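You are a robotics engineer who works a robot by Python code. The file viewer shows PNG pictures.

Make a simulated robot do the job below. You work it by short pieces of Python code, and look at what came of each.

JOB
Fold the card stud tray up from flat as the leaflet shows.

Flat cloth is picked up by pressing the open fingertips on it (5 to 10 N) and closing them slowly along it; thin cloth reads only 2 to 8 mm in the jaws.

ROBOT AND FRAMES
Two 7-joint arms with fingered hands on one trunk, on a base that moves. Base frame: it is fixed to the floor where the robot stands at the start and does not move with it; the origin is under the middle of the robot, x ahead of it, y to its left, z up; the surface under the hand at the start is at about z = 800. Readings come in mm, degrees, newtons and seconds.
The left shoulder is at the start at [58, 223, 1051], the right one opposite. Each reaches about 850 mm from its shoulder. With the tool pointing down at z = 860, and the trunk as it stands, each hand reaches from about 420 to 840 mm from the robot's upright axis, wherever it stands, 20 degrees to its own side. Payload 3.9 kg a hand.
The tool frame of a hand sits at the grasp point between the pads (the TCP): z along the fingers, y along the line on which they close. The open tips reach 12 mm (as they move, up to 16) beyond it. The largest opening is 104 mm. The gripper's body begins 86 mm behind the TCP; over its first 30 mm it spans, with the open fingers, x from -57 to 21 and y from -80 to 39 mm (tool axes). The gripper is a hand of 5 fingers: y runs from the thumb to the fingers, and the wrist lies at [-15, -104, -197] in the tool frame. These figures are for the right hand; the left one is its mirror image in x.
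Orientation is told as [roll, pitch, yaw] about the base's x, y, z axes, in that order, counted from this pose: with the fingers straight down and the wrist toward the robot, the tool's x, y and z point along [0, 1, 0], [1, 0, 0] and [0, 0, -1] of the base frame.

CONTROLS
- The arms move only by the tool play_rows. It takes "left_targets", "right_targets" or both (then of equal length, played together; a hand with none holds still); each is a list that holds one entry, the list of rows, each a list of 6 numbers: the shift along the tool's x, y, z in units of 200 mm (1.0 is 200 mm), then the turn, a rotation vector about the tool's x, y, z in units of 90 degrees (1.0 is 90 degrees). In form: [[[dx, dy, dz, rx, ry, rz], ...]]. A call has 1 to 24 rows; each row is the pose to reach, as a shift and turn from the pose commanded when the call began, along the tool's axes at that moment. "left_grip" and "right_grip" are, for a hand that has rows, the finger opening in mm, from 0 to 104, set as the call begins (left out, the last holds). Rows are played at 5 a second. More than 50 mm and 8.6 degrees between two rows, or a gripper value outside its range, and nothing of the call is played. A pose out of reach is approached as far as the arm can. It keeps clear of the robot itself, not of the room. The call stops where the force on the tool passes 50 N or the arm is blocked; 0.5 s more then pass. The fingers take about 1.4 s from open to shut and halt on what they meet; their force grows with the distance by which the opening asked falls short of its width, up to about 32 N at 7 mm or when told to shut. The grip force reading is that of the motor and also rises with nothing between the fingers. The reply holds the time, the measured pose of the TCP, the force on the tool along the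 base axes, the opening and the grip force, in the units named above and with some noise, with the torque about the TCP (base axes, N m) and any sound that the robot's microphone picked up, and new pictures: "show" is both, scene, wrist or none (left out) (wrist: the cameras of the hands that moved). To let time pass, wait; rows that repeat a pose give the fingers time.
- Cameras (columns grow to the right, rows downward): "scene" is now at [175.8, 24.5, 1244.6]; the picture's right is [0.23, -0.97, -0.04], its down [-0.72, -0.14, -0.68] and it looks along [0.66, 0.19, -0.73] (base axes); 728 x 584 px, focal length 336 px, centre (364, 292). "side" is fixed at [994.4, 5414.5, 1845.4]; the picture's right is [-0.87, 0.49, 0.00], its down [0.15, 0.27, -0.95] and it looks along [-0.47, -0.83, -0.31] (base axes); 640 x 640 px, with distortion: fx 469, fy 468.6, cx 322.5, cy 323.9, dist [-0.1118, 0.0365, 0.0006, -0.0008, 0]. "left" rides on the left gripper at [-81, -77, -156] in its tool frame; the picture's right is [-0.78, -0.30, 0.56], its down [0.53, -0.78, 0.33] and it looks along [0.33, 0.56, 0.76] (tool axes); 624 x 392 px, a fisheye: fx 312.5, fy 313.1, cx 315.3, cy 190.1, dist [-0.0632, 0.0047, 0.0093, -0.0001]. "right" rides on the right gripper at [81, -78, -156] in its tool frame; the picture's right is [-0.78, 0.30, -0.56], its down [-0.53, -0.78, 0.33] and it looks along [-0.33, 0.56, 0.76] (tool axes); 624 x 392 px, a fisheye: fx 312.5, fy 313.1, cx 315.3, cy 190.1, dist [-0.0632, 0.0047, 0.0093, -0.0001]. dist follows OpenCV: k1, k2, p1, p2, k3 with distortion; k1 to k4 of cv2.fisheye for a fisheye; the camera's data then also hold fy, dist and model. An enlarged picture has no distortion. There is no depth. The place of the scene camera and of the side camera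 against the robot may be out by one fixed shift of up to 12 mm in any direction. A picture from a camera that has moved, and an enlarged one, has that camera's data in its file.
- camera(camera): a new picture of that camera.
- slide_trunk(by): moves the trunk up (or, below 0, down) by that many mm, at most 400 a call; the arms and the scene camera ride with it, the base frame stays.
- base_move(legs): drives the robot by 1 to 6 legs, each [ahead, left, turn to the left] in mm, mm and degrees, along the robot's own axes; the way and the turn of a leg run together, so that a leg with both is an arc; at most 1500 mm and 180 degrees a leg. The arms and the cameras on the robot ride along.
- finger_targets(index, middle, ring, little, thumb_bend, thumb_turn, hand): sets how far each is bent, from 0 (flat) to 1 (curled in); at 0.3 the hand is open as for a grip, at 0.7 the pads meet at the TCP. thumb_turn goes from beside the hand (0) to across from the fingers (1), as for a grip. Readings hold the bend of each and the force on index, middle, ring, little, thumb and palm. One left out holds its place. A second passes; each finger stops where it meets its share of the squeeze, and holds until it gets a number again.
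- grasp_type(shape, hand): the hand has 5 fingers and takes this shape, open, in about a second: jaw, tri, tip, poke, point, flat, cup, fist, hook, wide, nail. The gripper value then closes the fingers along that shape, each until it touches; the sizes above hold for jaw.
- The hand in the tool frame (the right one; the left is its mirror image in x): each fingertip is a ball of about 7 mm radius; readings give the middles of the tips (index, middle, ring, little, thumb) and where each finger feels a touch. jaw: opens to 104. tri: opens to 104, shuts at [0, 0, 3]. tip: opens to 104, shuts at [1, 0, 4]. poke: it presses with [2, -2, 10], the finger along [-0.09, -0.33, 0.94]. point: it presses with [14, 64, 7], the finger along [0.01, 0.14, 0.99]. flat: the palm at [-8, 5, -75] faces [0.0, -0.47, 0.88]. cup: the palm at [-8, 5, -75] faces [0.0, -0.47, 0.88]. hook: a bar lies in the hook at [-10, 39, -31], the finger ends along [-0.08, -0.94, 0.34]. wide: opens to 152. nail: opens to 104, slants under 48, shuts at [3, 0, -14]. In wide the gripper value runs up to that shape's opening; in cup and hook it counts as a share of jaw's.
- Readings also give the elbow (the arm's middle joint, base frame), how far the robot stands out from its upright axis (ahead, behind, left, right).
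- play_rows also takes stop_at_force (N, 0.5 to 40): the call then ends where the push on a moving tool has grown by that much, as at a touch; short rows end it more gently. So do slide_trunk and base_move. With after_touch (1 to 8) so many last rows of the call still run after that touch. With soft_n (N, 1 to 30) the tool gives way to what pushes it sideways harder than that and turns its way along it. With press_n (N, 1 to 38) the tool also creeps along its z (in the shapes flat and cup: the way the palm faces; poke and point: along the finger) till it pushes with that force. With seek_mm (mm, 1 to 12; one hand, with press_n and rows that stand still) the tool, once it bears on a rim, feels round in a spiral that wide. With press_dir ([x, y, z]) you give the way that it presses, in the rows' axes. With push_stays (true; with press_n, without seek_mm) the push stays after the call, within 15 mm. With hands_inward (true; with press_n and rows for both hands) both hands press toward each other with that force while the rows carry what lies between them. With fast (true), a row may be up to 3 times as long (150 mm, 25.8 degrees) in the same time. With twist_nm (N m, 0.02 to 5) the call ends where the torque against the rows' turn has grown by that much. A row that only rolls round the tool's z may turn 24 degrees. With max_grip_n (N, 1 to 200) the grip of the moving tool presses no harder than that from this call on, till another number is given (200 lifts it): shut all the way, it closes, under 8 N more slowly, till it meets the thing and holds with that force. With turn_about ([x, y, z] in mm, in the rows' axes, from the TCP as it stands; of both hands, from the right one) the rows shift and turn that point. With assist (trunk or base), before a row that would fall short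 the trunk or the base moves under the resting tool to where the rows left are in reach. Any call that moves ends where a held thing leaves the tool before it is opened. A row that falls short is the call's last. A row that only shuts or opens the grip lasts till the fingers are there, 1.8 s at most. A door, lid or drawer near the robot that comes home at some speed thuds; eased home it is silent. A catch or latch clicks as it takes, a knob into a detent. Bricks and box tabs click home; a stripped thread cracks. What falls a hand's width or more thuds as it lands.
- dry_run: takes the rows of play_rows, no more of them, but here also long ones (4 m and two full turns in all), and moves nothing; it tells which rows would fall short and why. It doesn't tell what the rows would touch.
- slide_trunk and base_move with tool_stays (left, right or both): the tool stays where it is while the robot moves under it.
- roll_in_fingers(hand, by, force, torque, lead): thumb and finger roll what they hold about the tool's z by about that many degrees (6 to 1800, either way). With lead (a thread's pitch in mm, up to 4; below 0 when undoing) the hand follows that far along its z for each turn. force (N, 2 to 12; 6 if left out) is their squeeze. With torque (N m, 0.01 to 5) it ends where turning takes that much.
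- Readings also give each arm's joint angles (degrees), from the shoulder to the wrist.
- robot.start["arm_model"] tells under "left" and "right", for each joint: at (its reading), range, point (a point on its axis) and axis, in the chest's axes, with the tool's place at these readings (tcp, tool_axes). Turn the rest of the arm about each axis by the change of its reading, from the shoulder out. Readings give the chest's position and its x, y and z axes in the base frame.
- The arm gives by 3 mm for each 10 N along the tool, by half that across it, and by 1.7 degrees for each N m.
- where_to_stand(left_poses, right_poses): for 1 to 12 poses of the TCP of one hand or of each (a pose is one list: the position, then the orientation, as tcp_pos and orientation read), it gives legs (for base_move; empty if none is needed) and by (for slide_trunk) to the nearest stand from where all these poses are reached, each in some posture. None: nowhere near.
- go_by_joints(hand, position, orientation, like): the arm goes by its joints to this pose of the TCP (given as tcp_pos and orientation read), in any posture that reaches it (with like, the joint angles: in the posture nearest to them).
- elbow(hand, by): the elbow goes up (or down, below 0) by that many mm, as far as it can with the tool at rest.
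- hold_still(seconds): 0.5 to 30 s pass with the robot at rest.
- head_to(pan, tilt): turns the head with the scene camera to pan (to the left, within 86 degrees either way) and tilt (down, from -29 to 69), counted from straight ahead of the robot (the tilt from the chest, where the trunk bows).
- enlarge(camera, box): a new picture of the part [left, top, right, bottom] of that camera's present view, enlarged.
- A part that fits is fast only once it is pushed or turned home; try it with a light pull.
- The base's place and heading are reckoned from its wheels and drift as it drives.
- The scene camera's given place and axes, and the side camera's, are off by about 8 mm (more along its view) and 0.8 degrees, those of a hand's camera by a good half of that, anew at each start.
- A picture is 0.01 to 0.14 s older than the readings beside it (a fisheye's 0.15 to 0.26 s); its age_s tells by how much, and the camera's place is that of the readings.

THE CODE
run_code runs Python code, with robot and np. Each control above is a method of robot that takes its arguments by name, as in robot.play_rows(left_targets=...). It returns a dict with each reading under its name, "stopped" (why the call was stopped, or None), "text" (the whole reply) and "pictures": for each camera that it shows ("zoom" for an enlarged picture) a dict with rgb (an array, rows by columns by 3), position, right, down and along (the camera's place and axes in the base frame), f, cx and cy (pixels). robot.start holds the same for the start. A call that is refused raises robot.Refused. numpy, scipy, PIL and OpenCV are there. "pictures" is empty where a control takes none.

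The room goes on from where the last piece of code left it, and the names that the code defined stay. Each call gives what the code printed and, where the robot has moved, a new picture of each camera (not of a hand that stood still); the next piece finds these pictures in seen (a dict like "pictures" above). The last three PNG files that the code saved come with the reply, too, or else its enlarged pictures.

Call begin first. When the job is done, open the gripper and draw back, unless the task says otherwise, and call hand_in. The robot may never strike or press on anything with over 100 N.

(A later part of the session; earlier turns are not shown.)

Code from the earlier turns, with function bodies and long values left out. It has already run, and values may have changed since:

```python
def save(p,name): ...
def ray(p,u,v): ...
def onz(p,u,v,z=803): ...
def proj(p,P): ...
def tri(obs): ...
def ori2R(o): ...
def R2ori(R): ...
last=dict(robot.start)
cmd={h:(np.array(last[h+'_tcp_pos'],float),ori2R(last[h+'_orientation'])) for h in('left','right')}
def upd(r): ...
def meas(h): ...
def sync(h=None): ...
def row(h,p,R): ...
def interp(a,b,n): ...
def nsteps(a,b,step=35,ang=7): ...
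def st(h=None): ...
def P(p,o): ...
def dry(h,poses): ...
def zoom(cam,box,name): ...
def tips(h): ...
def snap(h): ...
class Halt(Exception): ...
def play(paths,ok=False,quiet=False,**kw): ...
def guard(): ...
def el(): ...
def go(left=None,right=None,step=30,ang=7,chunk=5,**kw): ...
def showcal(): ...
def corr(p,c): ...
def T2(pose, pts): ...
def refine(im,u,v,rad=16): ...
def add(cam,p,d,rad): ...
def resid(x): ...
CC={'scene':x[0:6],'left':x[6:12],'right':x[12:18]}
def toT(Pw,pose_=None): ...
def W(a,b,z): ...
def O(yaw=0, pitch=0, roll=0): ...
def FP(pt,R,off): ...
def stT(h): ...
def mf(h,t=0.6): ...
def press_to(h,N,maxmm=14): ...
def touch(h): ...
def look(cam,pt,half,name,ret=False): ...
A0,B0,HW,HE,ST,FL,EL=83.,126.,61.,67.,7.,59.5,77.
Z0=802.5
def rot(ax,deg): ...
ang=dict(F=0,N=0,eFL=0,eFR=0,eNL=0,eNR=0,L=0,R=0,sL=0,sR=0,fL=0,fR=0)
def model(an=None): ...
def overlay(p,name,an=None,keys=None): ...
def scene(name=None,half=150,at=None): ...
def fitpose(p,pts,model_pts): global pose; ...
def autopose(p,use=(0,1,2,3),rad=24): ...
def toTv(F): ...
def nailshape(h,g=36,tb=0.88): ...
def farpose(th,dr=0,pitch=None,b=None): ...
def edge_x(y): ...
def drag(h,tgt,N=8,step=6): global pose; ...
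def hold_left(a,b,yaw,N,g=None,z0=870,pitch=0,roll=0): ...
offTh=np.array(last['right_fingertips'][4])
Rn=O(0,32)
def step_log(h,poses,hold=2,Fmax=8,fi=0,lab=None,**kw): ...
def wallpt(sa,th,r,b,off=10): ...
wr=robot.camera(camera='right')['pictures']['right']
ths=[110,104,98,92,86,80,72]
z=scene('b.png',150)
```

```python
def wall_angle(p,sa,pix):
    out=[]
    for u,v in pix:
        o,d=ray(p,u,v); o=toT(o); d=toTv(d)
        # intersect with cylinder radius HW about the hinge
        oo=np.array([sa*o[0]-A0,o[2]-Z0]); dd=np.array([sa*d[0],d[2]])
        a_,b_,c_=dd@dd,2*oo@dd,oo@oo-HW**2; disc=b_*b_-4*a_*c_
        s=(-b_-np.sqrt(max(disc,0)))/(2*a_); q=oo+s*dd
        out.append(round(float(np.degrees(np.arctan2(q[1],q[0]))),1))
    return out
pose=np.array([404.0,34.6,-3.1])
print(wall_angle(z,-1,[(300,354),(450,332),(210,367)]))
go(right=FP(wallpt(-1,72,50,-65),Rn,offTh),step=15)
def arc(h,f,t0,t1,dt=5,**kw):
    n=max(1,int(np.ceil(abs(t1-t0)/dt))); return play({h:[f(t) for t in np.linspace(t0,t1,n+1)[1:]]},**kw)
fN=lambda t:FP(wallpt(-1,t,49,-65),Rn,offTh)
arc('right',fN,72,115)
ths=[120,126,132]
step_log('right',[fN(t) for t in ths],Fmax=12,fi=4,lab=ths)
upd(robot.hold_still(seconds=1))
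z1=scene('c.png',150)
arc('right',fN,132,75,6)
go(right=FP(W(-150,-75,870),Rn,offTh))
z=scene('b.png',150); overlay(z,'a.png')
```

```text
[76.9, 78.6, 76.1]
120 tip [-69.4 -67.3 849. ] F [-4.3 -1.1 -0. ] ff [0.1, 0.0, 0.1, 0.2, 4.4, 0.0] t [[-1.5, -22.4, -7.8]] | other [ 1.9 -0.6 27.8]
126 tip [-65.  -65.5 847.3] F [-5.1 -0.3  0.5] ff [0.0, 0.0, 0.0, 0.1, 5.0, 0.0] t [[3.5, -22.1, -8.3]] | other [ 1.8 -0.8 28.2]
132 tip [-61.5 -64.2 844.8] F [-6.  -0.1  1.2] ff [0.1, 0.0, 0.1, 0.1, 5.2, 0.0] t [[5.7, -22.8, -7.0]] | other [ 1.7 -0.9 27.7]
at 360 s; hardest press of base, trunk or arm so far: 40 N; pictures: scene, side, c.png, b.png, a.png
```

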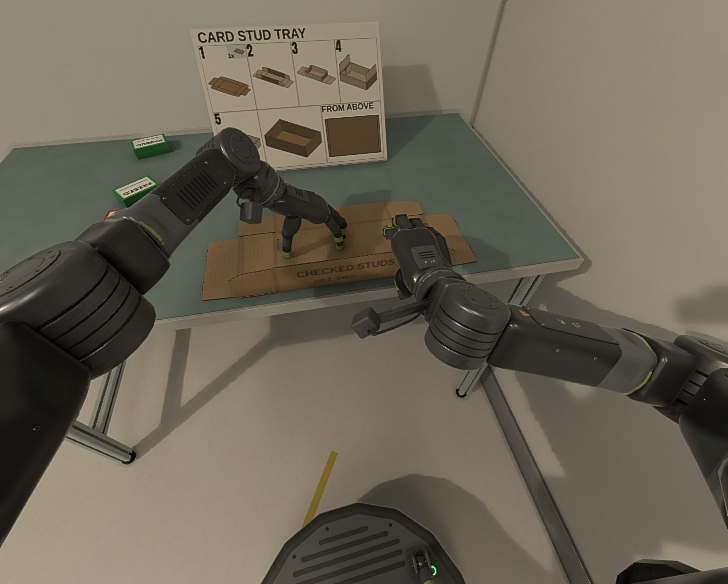

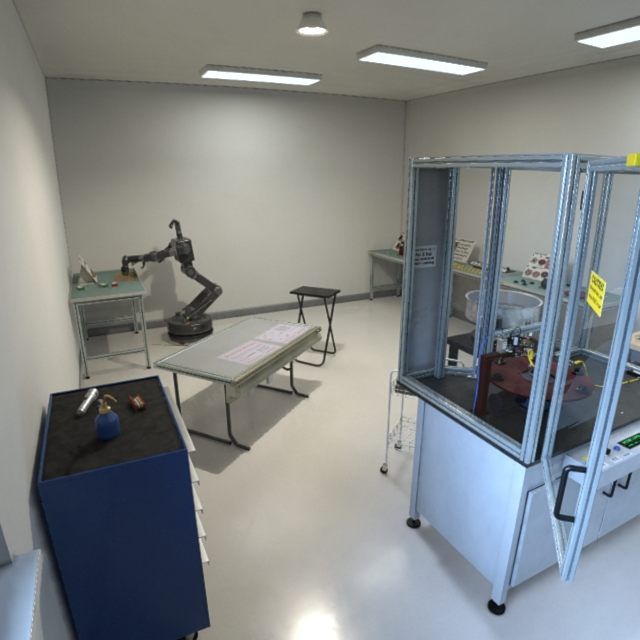

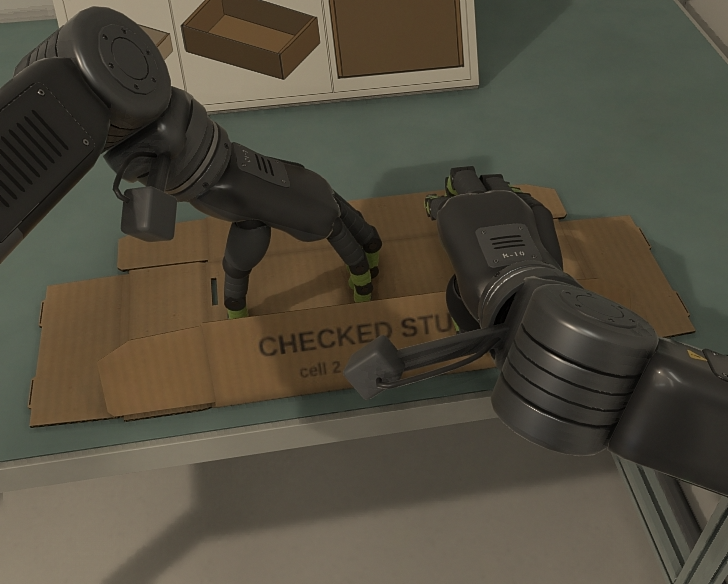

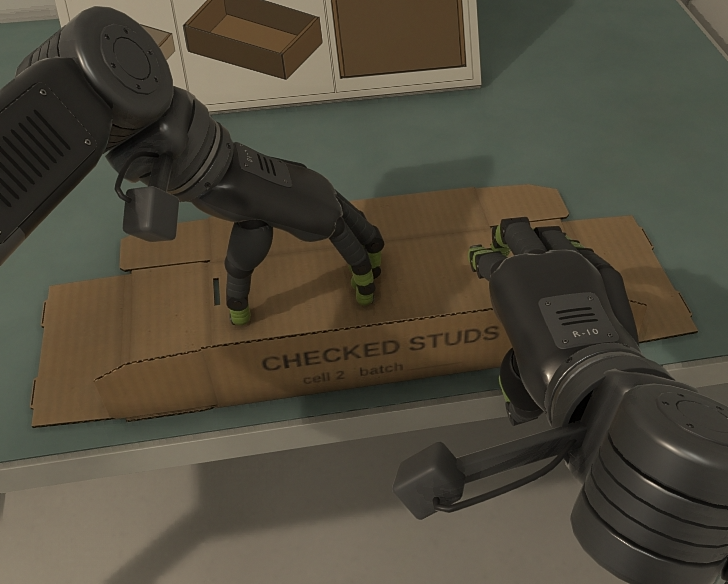

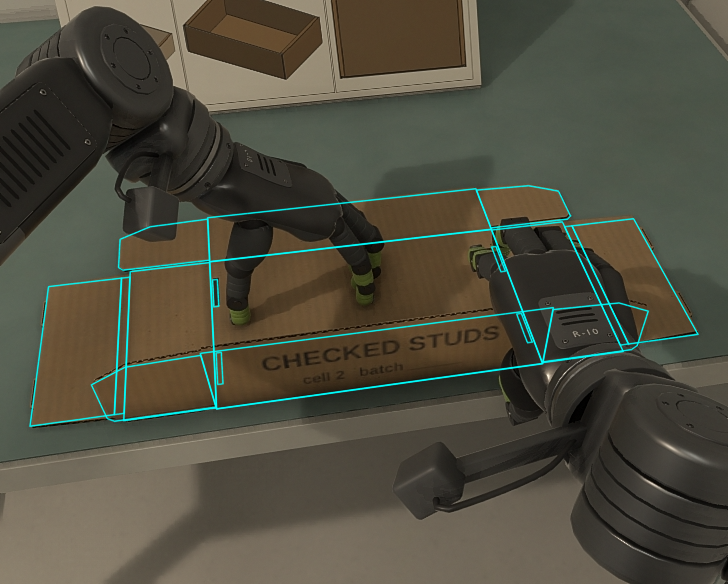

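```python
print(wall_angle(z1,-1,[(300,310),(420,293)]),wall_angle(z,-1,[(300,335),(450,314),(210,347)]))
def release(h,up=90):
    sync(h); p,R=cmd[h]
    for i in range(3):
        r=go(**{h:(p+[0,0,14],R)},step=5,ok=True,quiet=True)
        if not r['stopped']: break
    go(**{h:(p+[0,0,up],R)})
release('left',110)
go(left=(W(0,190,930),O(-60))); el()
go(right=FP(W(-150,-2,870),Rn,offTh))
go(right=FP(W(-115,-2,870),Rn,offTh),step=15,stop_at_force=2)
go(right=FP(W(-115,-2,820),Rn,offTh),step=8,stop_at_force=2); print(toT(tips('right')))
go(right=FP(W(-55,-2,820),Rn,offTh),step=3,stop_at_force=3); print(toT(tips('right')),last['right_contact_force'])
go(right=FP(W(-70,-2,820),Rn,offTh),step=5)
go(right=FP(W(-72,-2,900),Rn,offTh),step=15)
go(right=FP(W(-60,-150,930),O(0,15),offTh),chunk=3); el()
pose[0]+=40; pose[1]-=2; ang['N']=93
z=scene('b.png',150); overlay(z,'a.png')
```

```text
[134.1, 134.0] [94.6, 96.4, 94.2]
STOPPED: stopped in row 3 (left hand): the held thing left the tool; the commanded pose is now the measured one
Traceback (most recent call last):
  File "code43", line 9, in <module>
    release('left',110)
    ~~~~~~~^^^^^^^^^^^^
  File "code43", line 8, in release
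    go(**{h:(p+[0,0,up],R)})
    ~~^^^^^^^^^^^^^^^^^^^^^^
  File "code11", line 15, in go
    r=play({h:Pp[i:i+chunk] for h,Pp in paths.items()},**kw)
  File "code10", line 16, in play
    if not ('as much as was asked' in r['stopped'] or ok): raise Halt(r['stopped'])
                                                           ^^^^^^^^^^^^^^^^^^^^^^^^
Halt: stopped in row 3 (left hand): the held thing left the tool; the commanded pose is now the measured one
at 362 s; hardest press of base, trunk or arm so far: 40 N; pictures: scene, left, side
```

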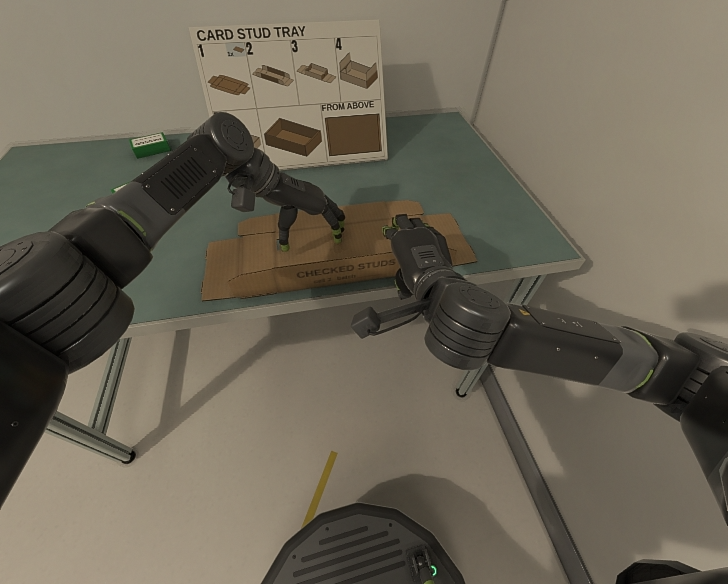

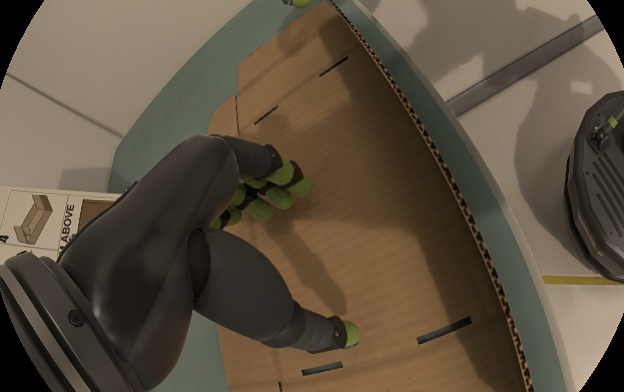

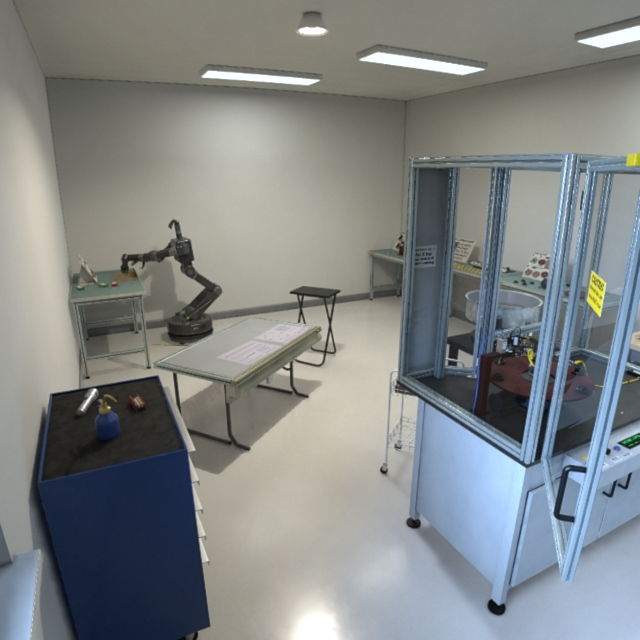

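```python
def release(h,up=90):
    sync(h); p,R=cmd[h]
    for tz,stp in((14,5),(up,25)):
        for i in range(3):
            try:
                go(**{h:(p+[0,0,tz],R)},step=stp,quiet=True); break
            except Halt as e:
                if 'held thing' not in str(e): raise
release('left',85)
go(left=(W(0,190,930),O(-60))); el()
go(right=FP(W(-150,-2,870),Rn,offTh))
go(right=FP(W(-115,-2,870),Rn,offTh),step=15,stop_at_force=2.5)
go(right=FP(W(-115,-2,820),Rn,offTh),step=8,stop_at_force=2.5); print(toT(tips('right')))
go(right=FP(W(-55,-2,820),Rn,offTh),step=3,stop_at_force=3); print(toT(tips('right')),last['right_contact_force'])
go(right=FP(W(-70,-2,820),Rn,offTh),step=5)
go(right=FP(W(-72,-2,900),Rn,offTh),step=15)
go(right=FP(W(-60,-150,930),O(0,15),offTh),chunk=3); el()
pose[0]+=40; pose[1]-=2; ang['N']=93
z=scene('b.png',150); overlay(z,'a.png')
```

```text
elbows [129.7, 500.9, 1091.8] [-21.6, -314.3, 912.0] rightmost -388 chest [-204.4, 139.4, 1097.6]
[[ -29.2    2.8  856.5]
 [ -26.5  -15.1  856. ]
 [ -28.6  -32.1  860.1]
 [ -44.1  -48.9  872.4]
 [-114.6   -1.7  820.9]]
[[ 30.7   3.2 855.4]
 [ 33.4 -14.7 854.9]
 [ 31.2 -31.7 859. ]
 [ 15.8 -48.6 871.3]
 [-54.7  -1.4 819.8]] [-0.2, 0.6, 0.1]
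elbows [130.1, 499.2, 1092.7] [16.6, -331.2, 970.9] rightmost -406 chest [-204.6, 138.8, 1099.9]
at 382 s; hardest press of base, trunk or arm so far: 40 N; pictures: scene, right, left, side, b.png, a.png
```

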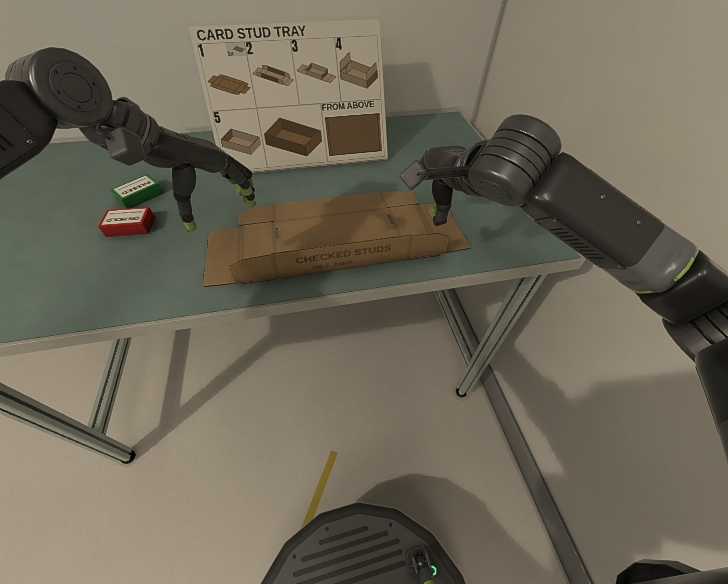

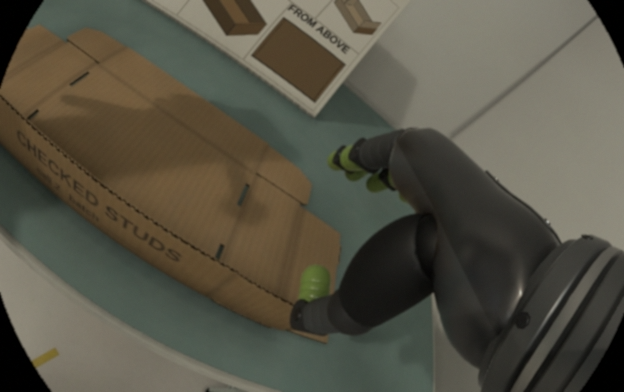

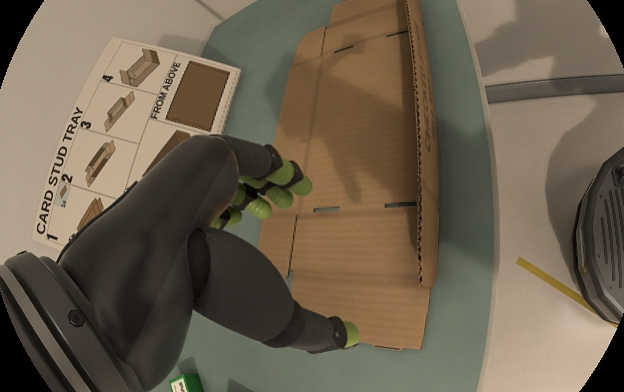

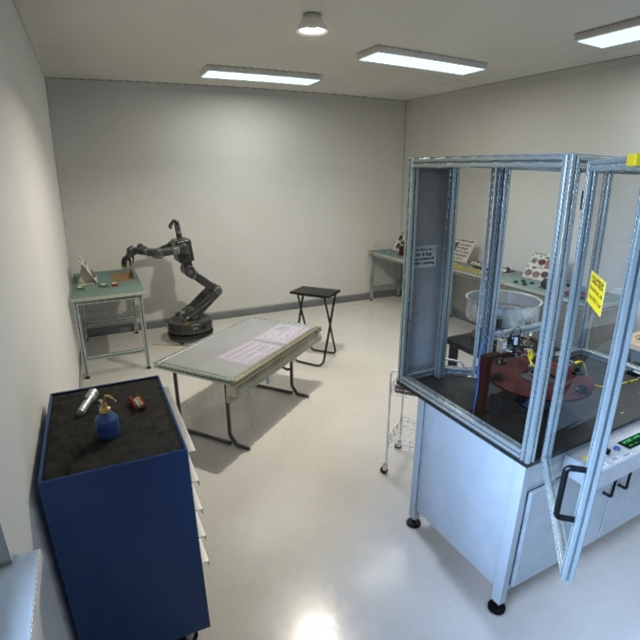

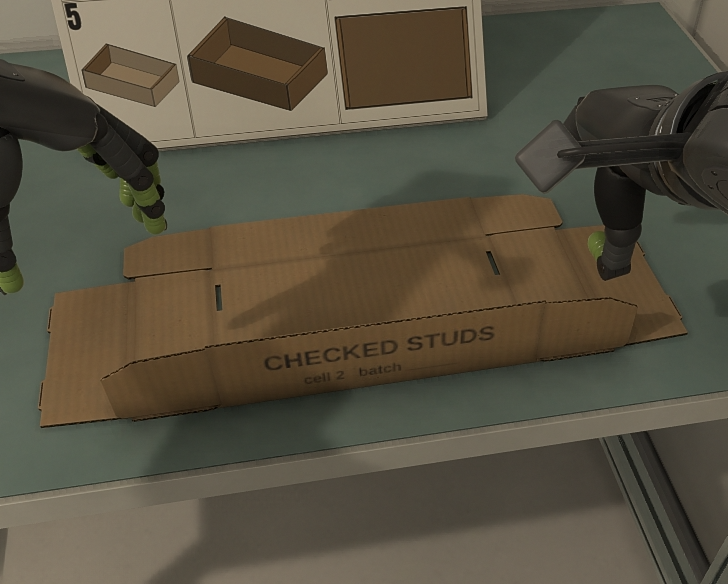

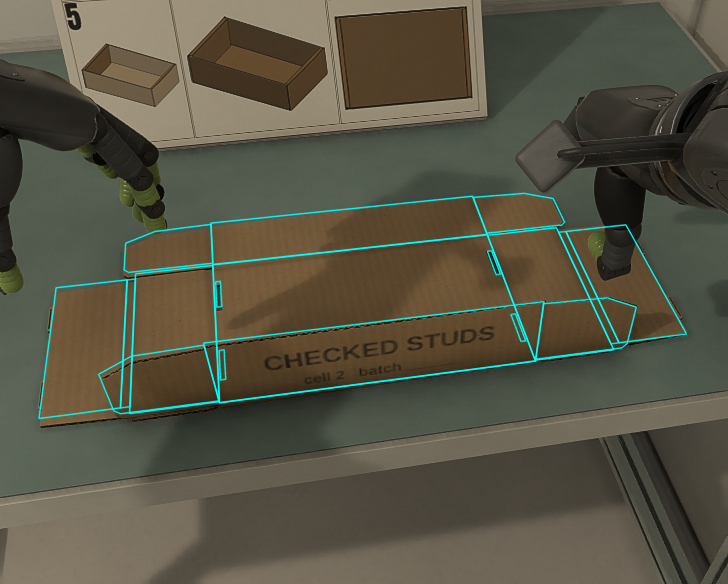

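```python
r=upd(robot.base_move(legs=[[120,0,0]])); sync(); print(last['robot x, y, heading']); el()
upd(robot.grasp_type(shape='hook',hand='right')); upd(robot.hold_still(seconds=1.5)); print(last['right_fingertips'],last['right_bend'],last['right_opening'])
z=scene('b.png',170); autopose(z,use=(0,2)); overlay(z,'a.png')
z2=look('left',tips('right')[1],45,'c.png')
```

```text
[-89.5, 138.1, 0.1]
elbows [250.3, 502.8, 1091.6] [136.8, -326.4, 973.3] rightmost -409 chest [-83.4, 140.4, 1100.4]
[[7.9, 33.0, -16.8], [-9.7, 36.9, -9.5], [-28.7, 31.1, -15.6], [-47.1, 20.6, -30.4], [49.0, 48.4, -41.0]] [0.59, 0.52, 0.58, 0.68, 0.76, 0.14] 40.3
pose [440.4  33.   -2.1] res [ 0.   0.4 -0.  -0.4]
pose [440.4  33.   -2.1] res [ 0.   0.4 -0.  -0.4]
at 388 s; hardest press of base, trunk or arm so far: 40 N; pictures: scene, right, left, side, b.png, a.png, c.png
```

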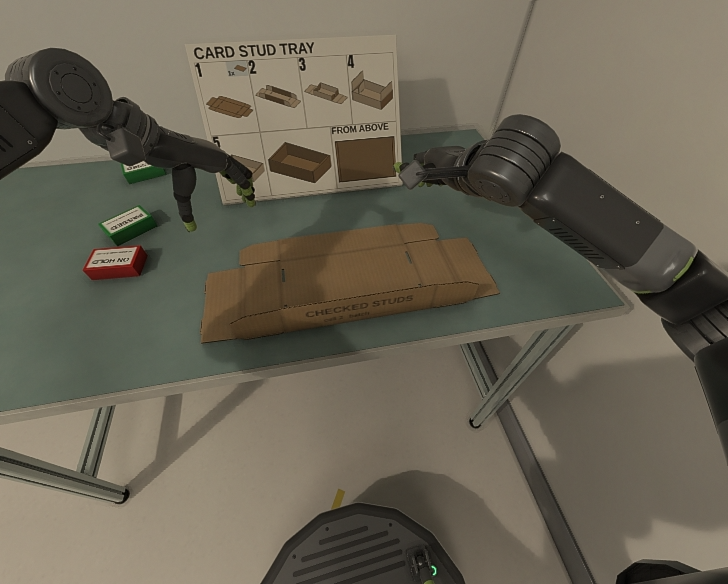

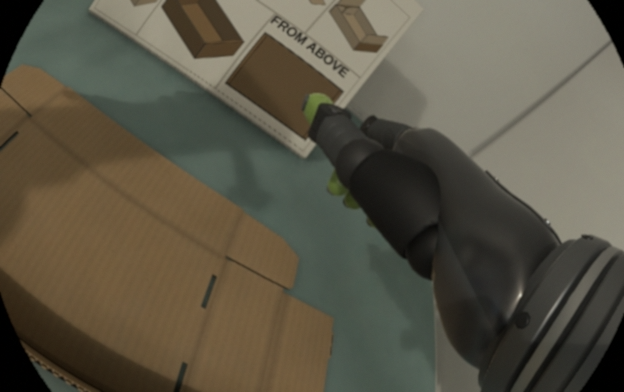

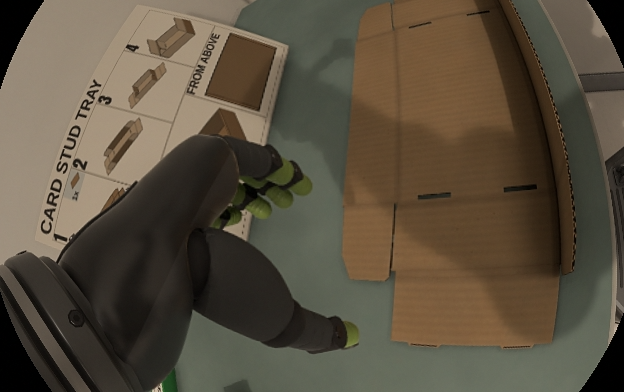

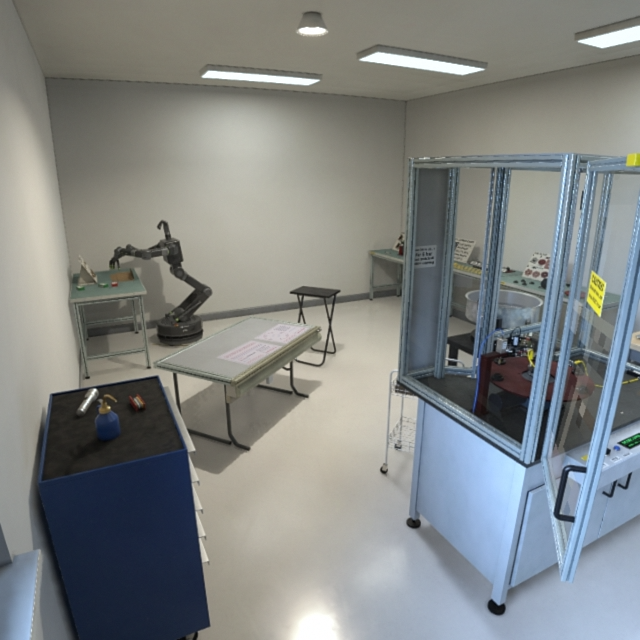

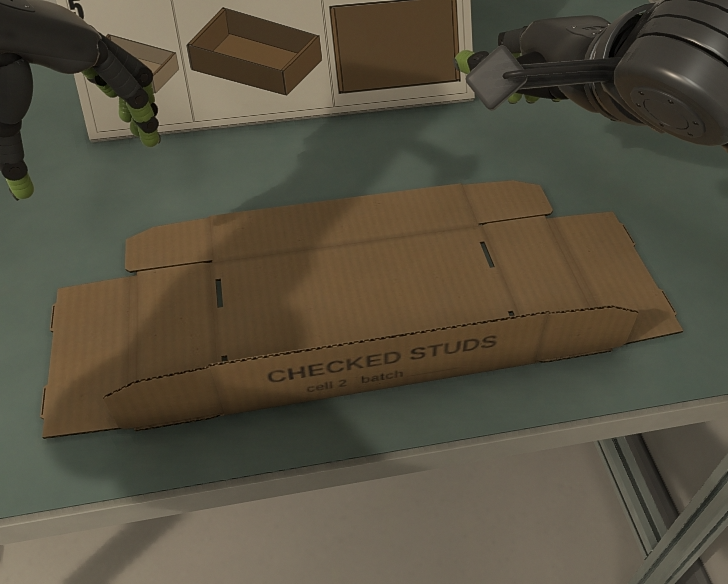

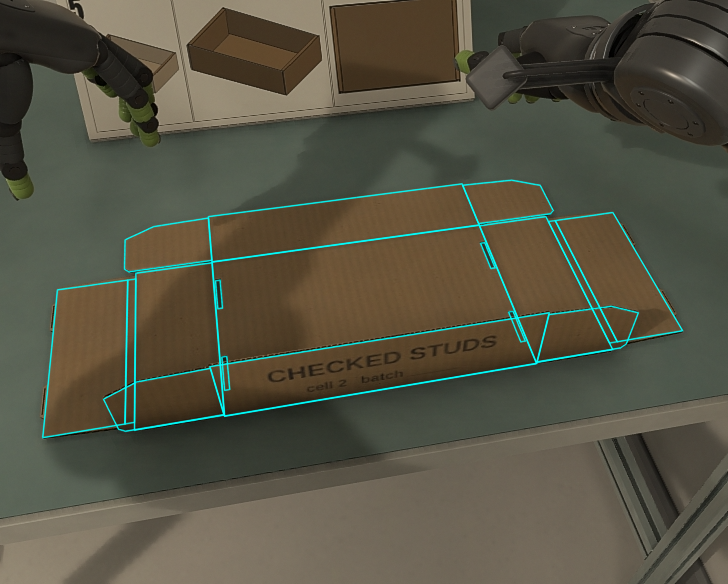

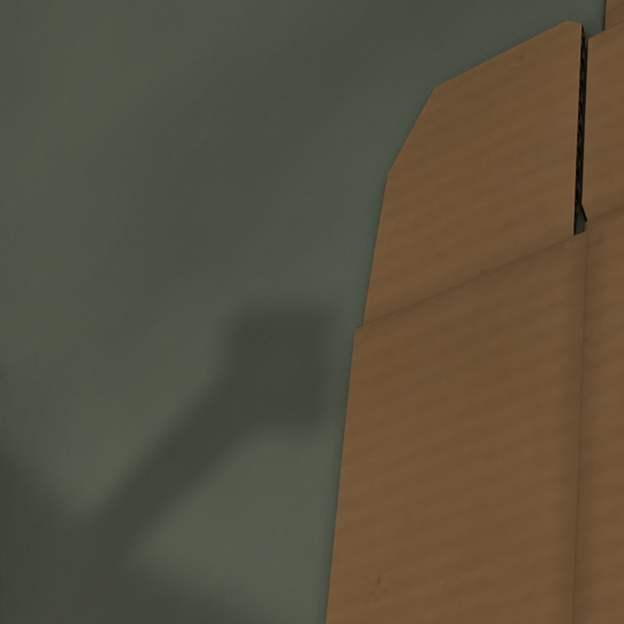

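```python
for i in range(2): upd(robot.finger_targets(hand='right',little=0.05))
upd(robot.hold_still(seconds=0.6)); print(last['right_fingertips'])
offH=np.array(last['right_fingertips'][1]); Rh=O(0,0)
go(right=FP(W(175,-80,900),Rh,offH),chunk=3); el()
go(right=FP(W(175,-80,825),Rh,offH),step=15)
go(right=FP(W(175,-80,800),Rh,offH),step=1.5,stop_at_force=2.5); print(toT(tips('right')),last.get('right_touch'))
zH=toT(tips('right'))[1,2]
go(right=FP(W(175,-80,zH+2),Rh,offH),step=2)
go(left=(W(-81,75,905),O(0,0)),left_grip=50,chunk=3); el()
go(left=(W(-81,75,830),O(0,0)),step=8,stop_at_force=3); print(toT(tips('left')))
r=play({'left':[cmd['left']]*10},left_grip=0,max_grip_n=8); st('left'); print(r.get('left_touch'),r['left_grasp_force'],toT(tips('left')))
```

```text
[[7.9, 33.0, -16.8], [-9.7, 36.9, -9.5], [-28.7, 31.1, -15.6], [-52.9, 71.9, -31.7], [49.0, 48.4, -41.0]]
elbows [248.6, 503.2, 1096.0] [232.9, -218.1, 986.4] rightmost -300 chest [-83.6, 141.2, 1098.9]
STOPPED: stopped in row 17 (right hand): the force on the tool changed by as much as was asked; the commanded pose now lies on the row's li
[[ 171.8  -60.4  812.9]
 [ 176.5  -78.2  807. ]
 [ 169.9  -97.   811.7]
 [ 211.4 -122.3  829.6]
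 [ 187.1  -19.3  837.2]] [None, [-9.9, 32.6, -3.9], None, None, None]
elbows [274.4, 429.9, 1123.1] [217.4, -214.0, 949.4] rightmost -297 chest [-84.8, 140.8, 1099.8]
[[ -46.8   67.7  826.3]
 [ -47.5   84.7  825.2]
 [ -46.4  101.8  829.4]
 [ -43.4  116.   841.7]
 [-111.7   74.6  826.1]]
L p [363.9 109.6 829.4] o [ 0.  -0.3 -2.3] F [-0.6  0.   0. ] ff [5.8, 0.6, 0.8, 0.7, 7.9, 0.0] op 0.0 err [ 1.7 -1.3 -0.6]
[[-5.7, -0.6, 5.1], [10.9, -1.1, 3.4], [27.1, -0.8, 0.5], [43.2, -2.2, -12.4], [0.4, -3.6, 4.2]] 7.2 [[-75.1  67.7 825. ]
 [-74.1  84.2 825.4]
 [-73.9 101.6 829.4]
 [-74.3 116.3 841.4]
 [-88.   74.2 826.2]]
at 412 s; hardest press of base, trunk or arm so far: 40 N; pictures: scene, right, left, side
```

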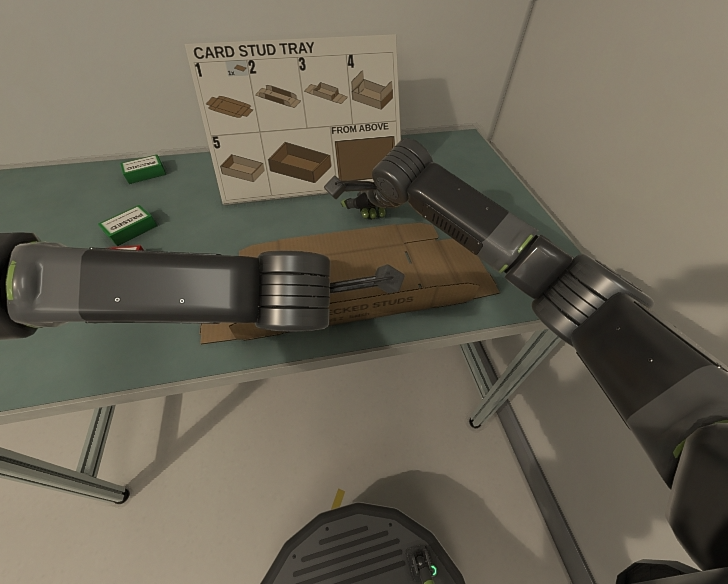

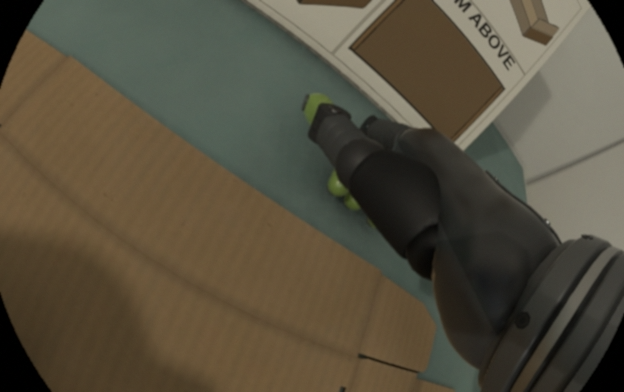

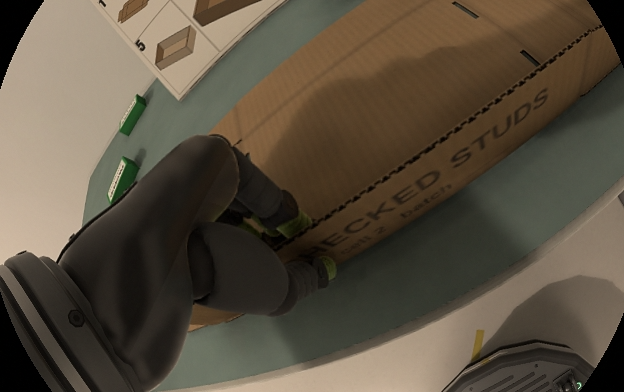

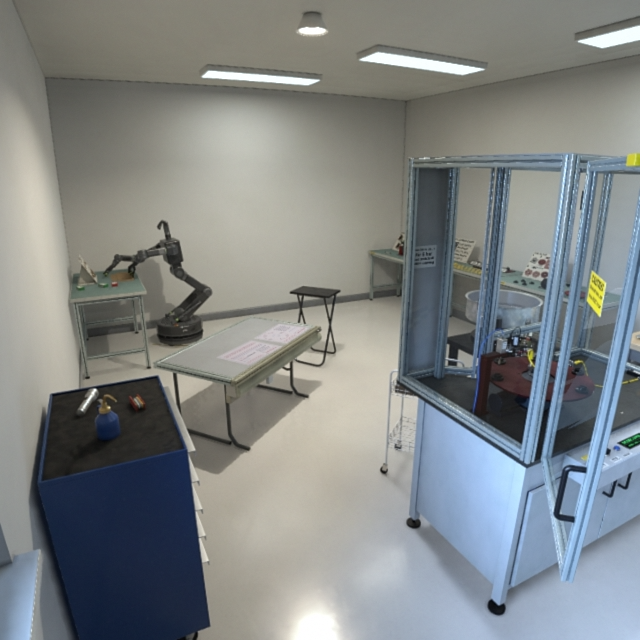

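```python
P0=cmd['left']; piv=W(-84,75,801)
def tilt(phi):
    Rr=O(0,phi)@O(0,0).T
    return (piv+Rr@(P0[0]-piv),Rr@P0[1])
arc('left',tilt,0,18,3); upd(robot.hold_still(seconds=0.6)); st('left'); print(last.get('left_touch'))
z=zoom('side',[85,240,155,310],'a.png')
z=scene('b.png',170)
```

```text
L p [355.3 111.1 827.5] o [  0.2 -17.9  -2.2] F [-0.2  0.5 -0.4] ff [4.3, 1.4, 0.9, 0.2, 7.1, 0.1] op 1.2 err [ 2.2 -0.1 -2. ]
[[-6.3, 1.4, 3.2], [10.3, -0.2, 2.0], [27.0, -2.9, -1.3], None, [-0.3, -2.0, 2.2]]
at 414 s; hardest press of base, trunk or arm so far: 40 N; pictures: scene, left, side, a.png, b.png
```

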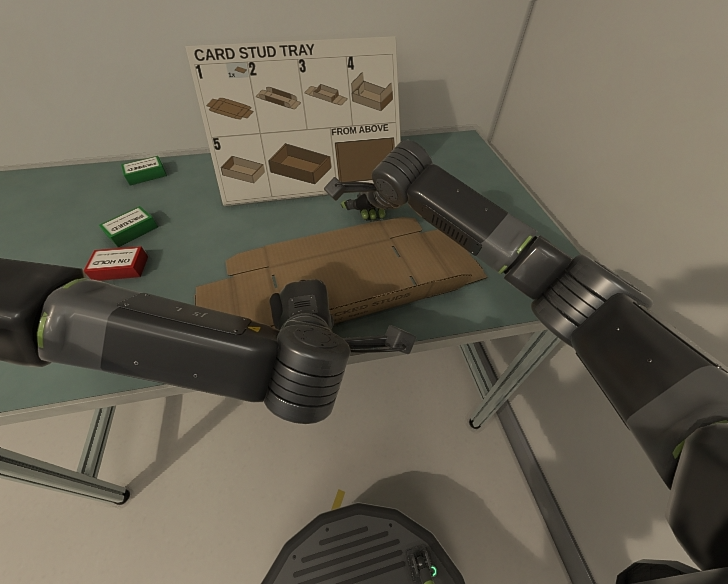

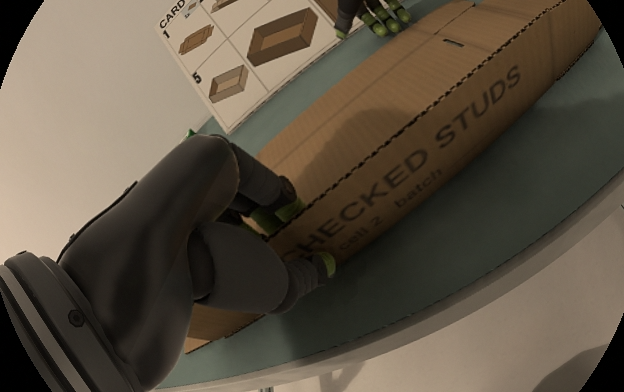

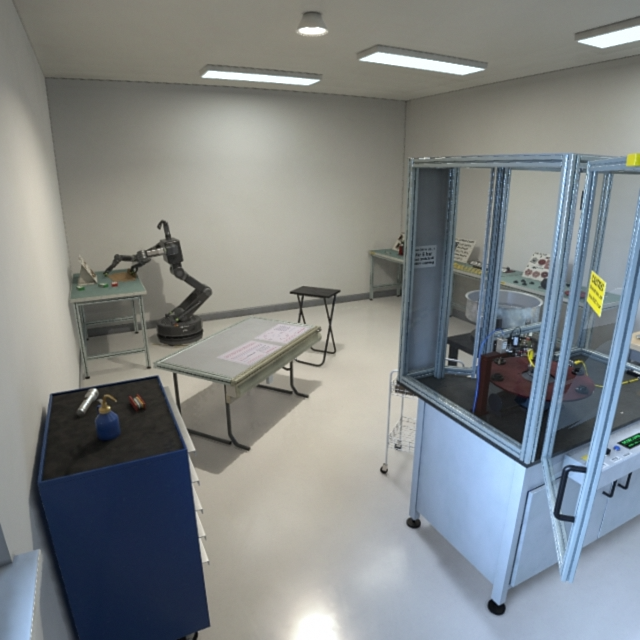

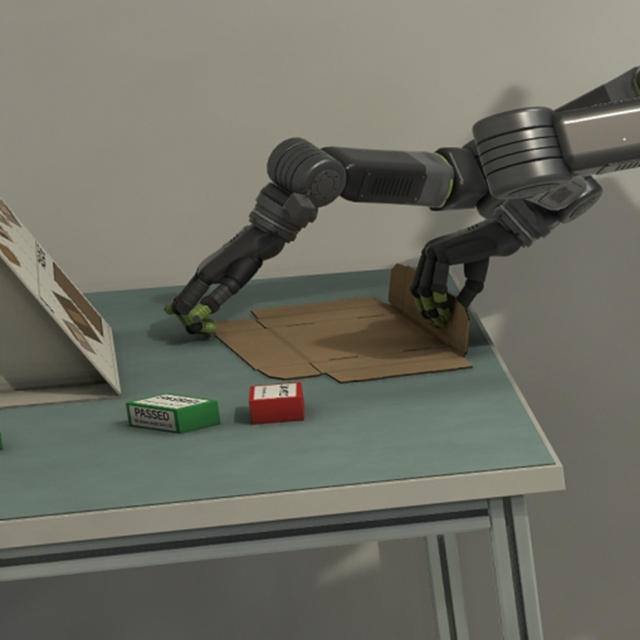

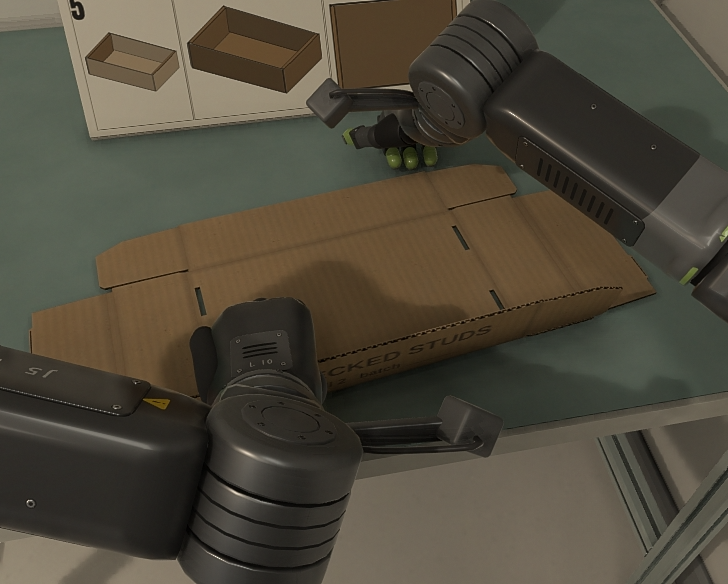

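```python
go(right=FP(W(190,-80,zH+2),Rh,offH),step=5)
def tilt(phi,yaw=None):
    yaw=-min(max(phi-18,0),8) if yaw is None else yaw
    Rr=O(yaw,phi)@O(0,0).T
    return (piv+Rr@(P0[0]-piv),Rr@P0[1])
arc('left',tilt,18,32,2); upd(robot.hold_still(seconds=0.6)); st('left'); print(last.get('left_touch'),last['left_ft_torque']); el()
z=zoom('side',[85,240,155,310],'a.png')
z=scene('b.png',170)
```

```text
L p [348.2 111.6 826.9] o [ -0.1 -31.9 -10.1] F [-1.  -0.4  1.1] ff [5.6, 1.6, 0.5, 0.8, 8.7, 0.0] op 1.2 err [ 1.7 -1.7 -0.3]
[[-6.8, 3.3, 2.3], [10.3, -0.2, 0.5], [25.5, -2.3, -1.8], [41.3, -1.9, -14.3], [-0.1, -2.4, 4.0]] [0.07, 0.03, -0.02]
elbows [275.0, 415.6, 1060.2] [223.8, -202.0, 955.9] rightmost -287 chest [-84.5, 139.0, 1099.1]
at 417 s; hardest press of base, trunk or arm so far: 40 N; pictures: scene, right, left, side, a.png, b.png
```

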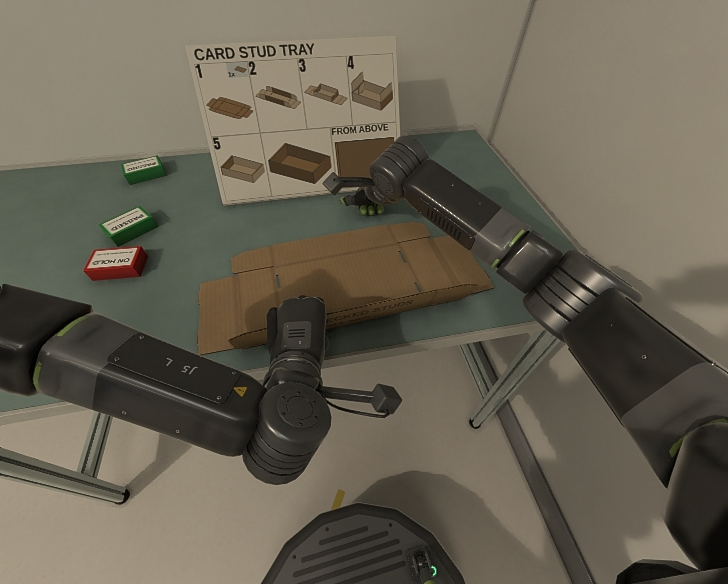

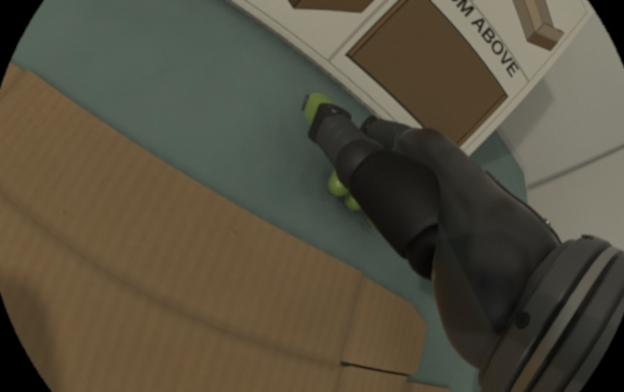

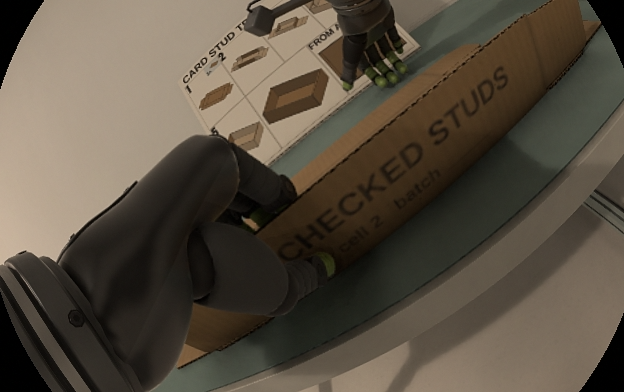

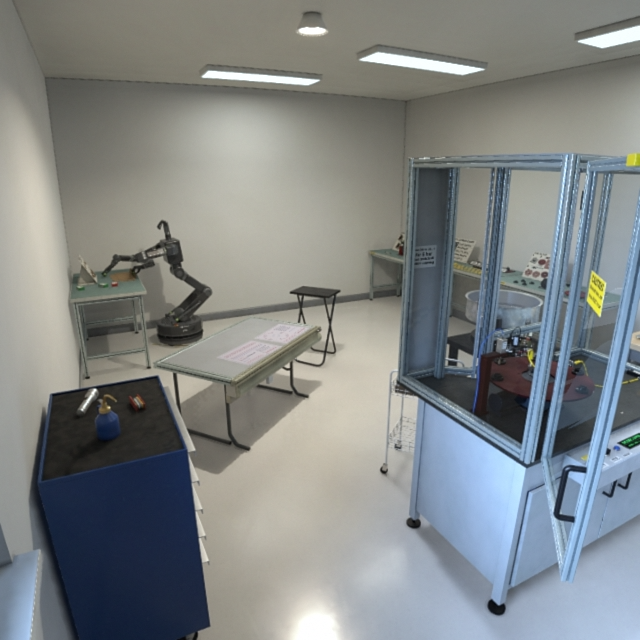

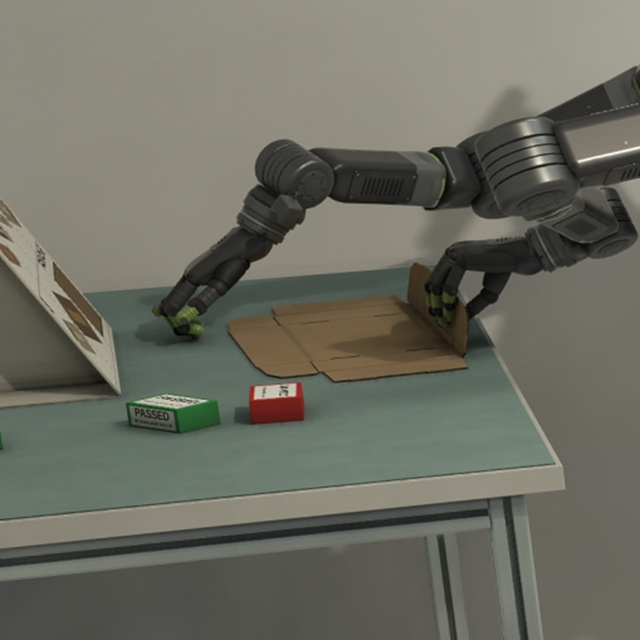

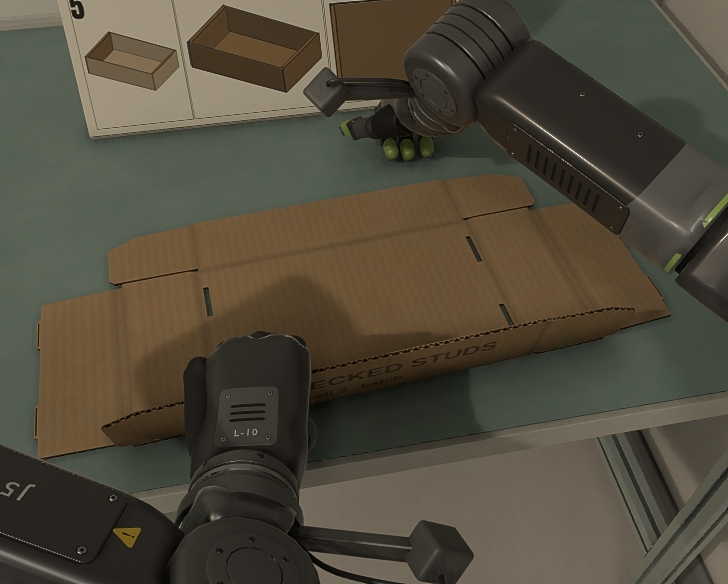

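```python
arc('left',tilt,32,40,2); upd(robot.hold_still(seconds=0.6)); st('left'); print(last.get('left_touch'),last['left_ft_torque']); el()
z=zoom('side',[85,240,155,310],'a.png')
z=scene('b.png',170)
wr=corr(robot.camera(camera='right')['pictures']['right'],CC['right']); save(wr,'c.png')
```

```text
L p [345.  114.1 826.2] o [ -0.2 -40.1 -10.1] F [-0.6 -1.   1.8] ff [4.8, 1.7, 1.1, 1.2, 8.2, 0.0] op 0.5 err [1.9 0.2 1.1]
[[-6.9, 2.5, 3.4], [10.0, 0.3, 1.1], [26.5, -1.9, -2.6], [41.9, -2.1, -14.0], [0.5, -1.8, 4.2]] [0.0, 0.01, -0.09]
elbows [271.8, 418.4, 1015.2] [222.6, -204.4, 951.1] rightmost -288 chest [-84.2, 140.0, 1097.7]
at 419 s; hardest press of base, trunk or arm so far: 40 N; pictures: scene, left, side, a.png, b.png, c.png
```

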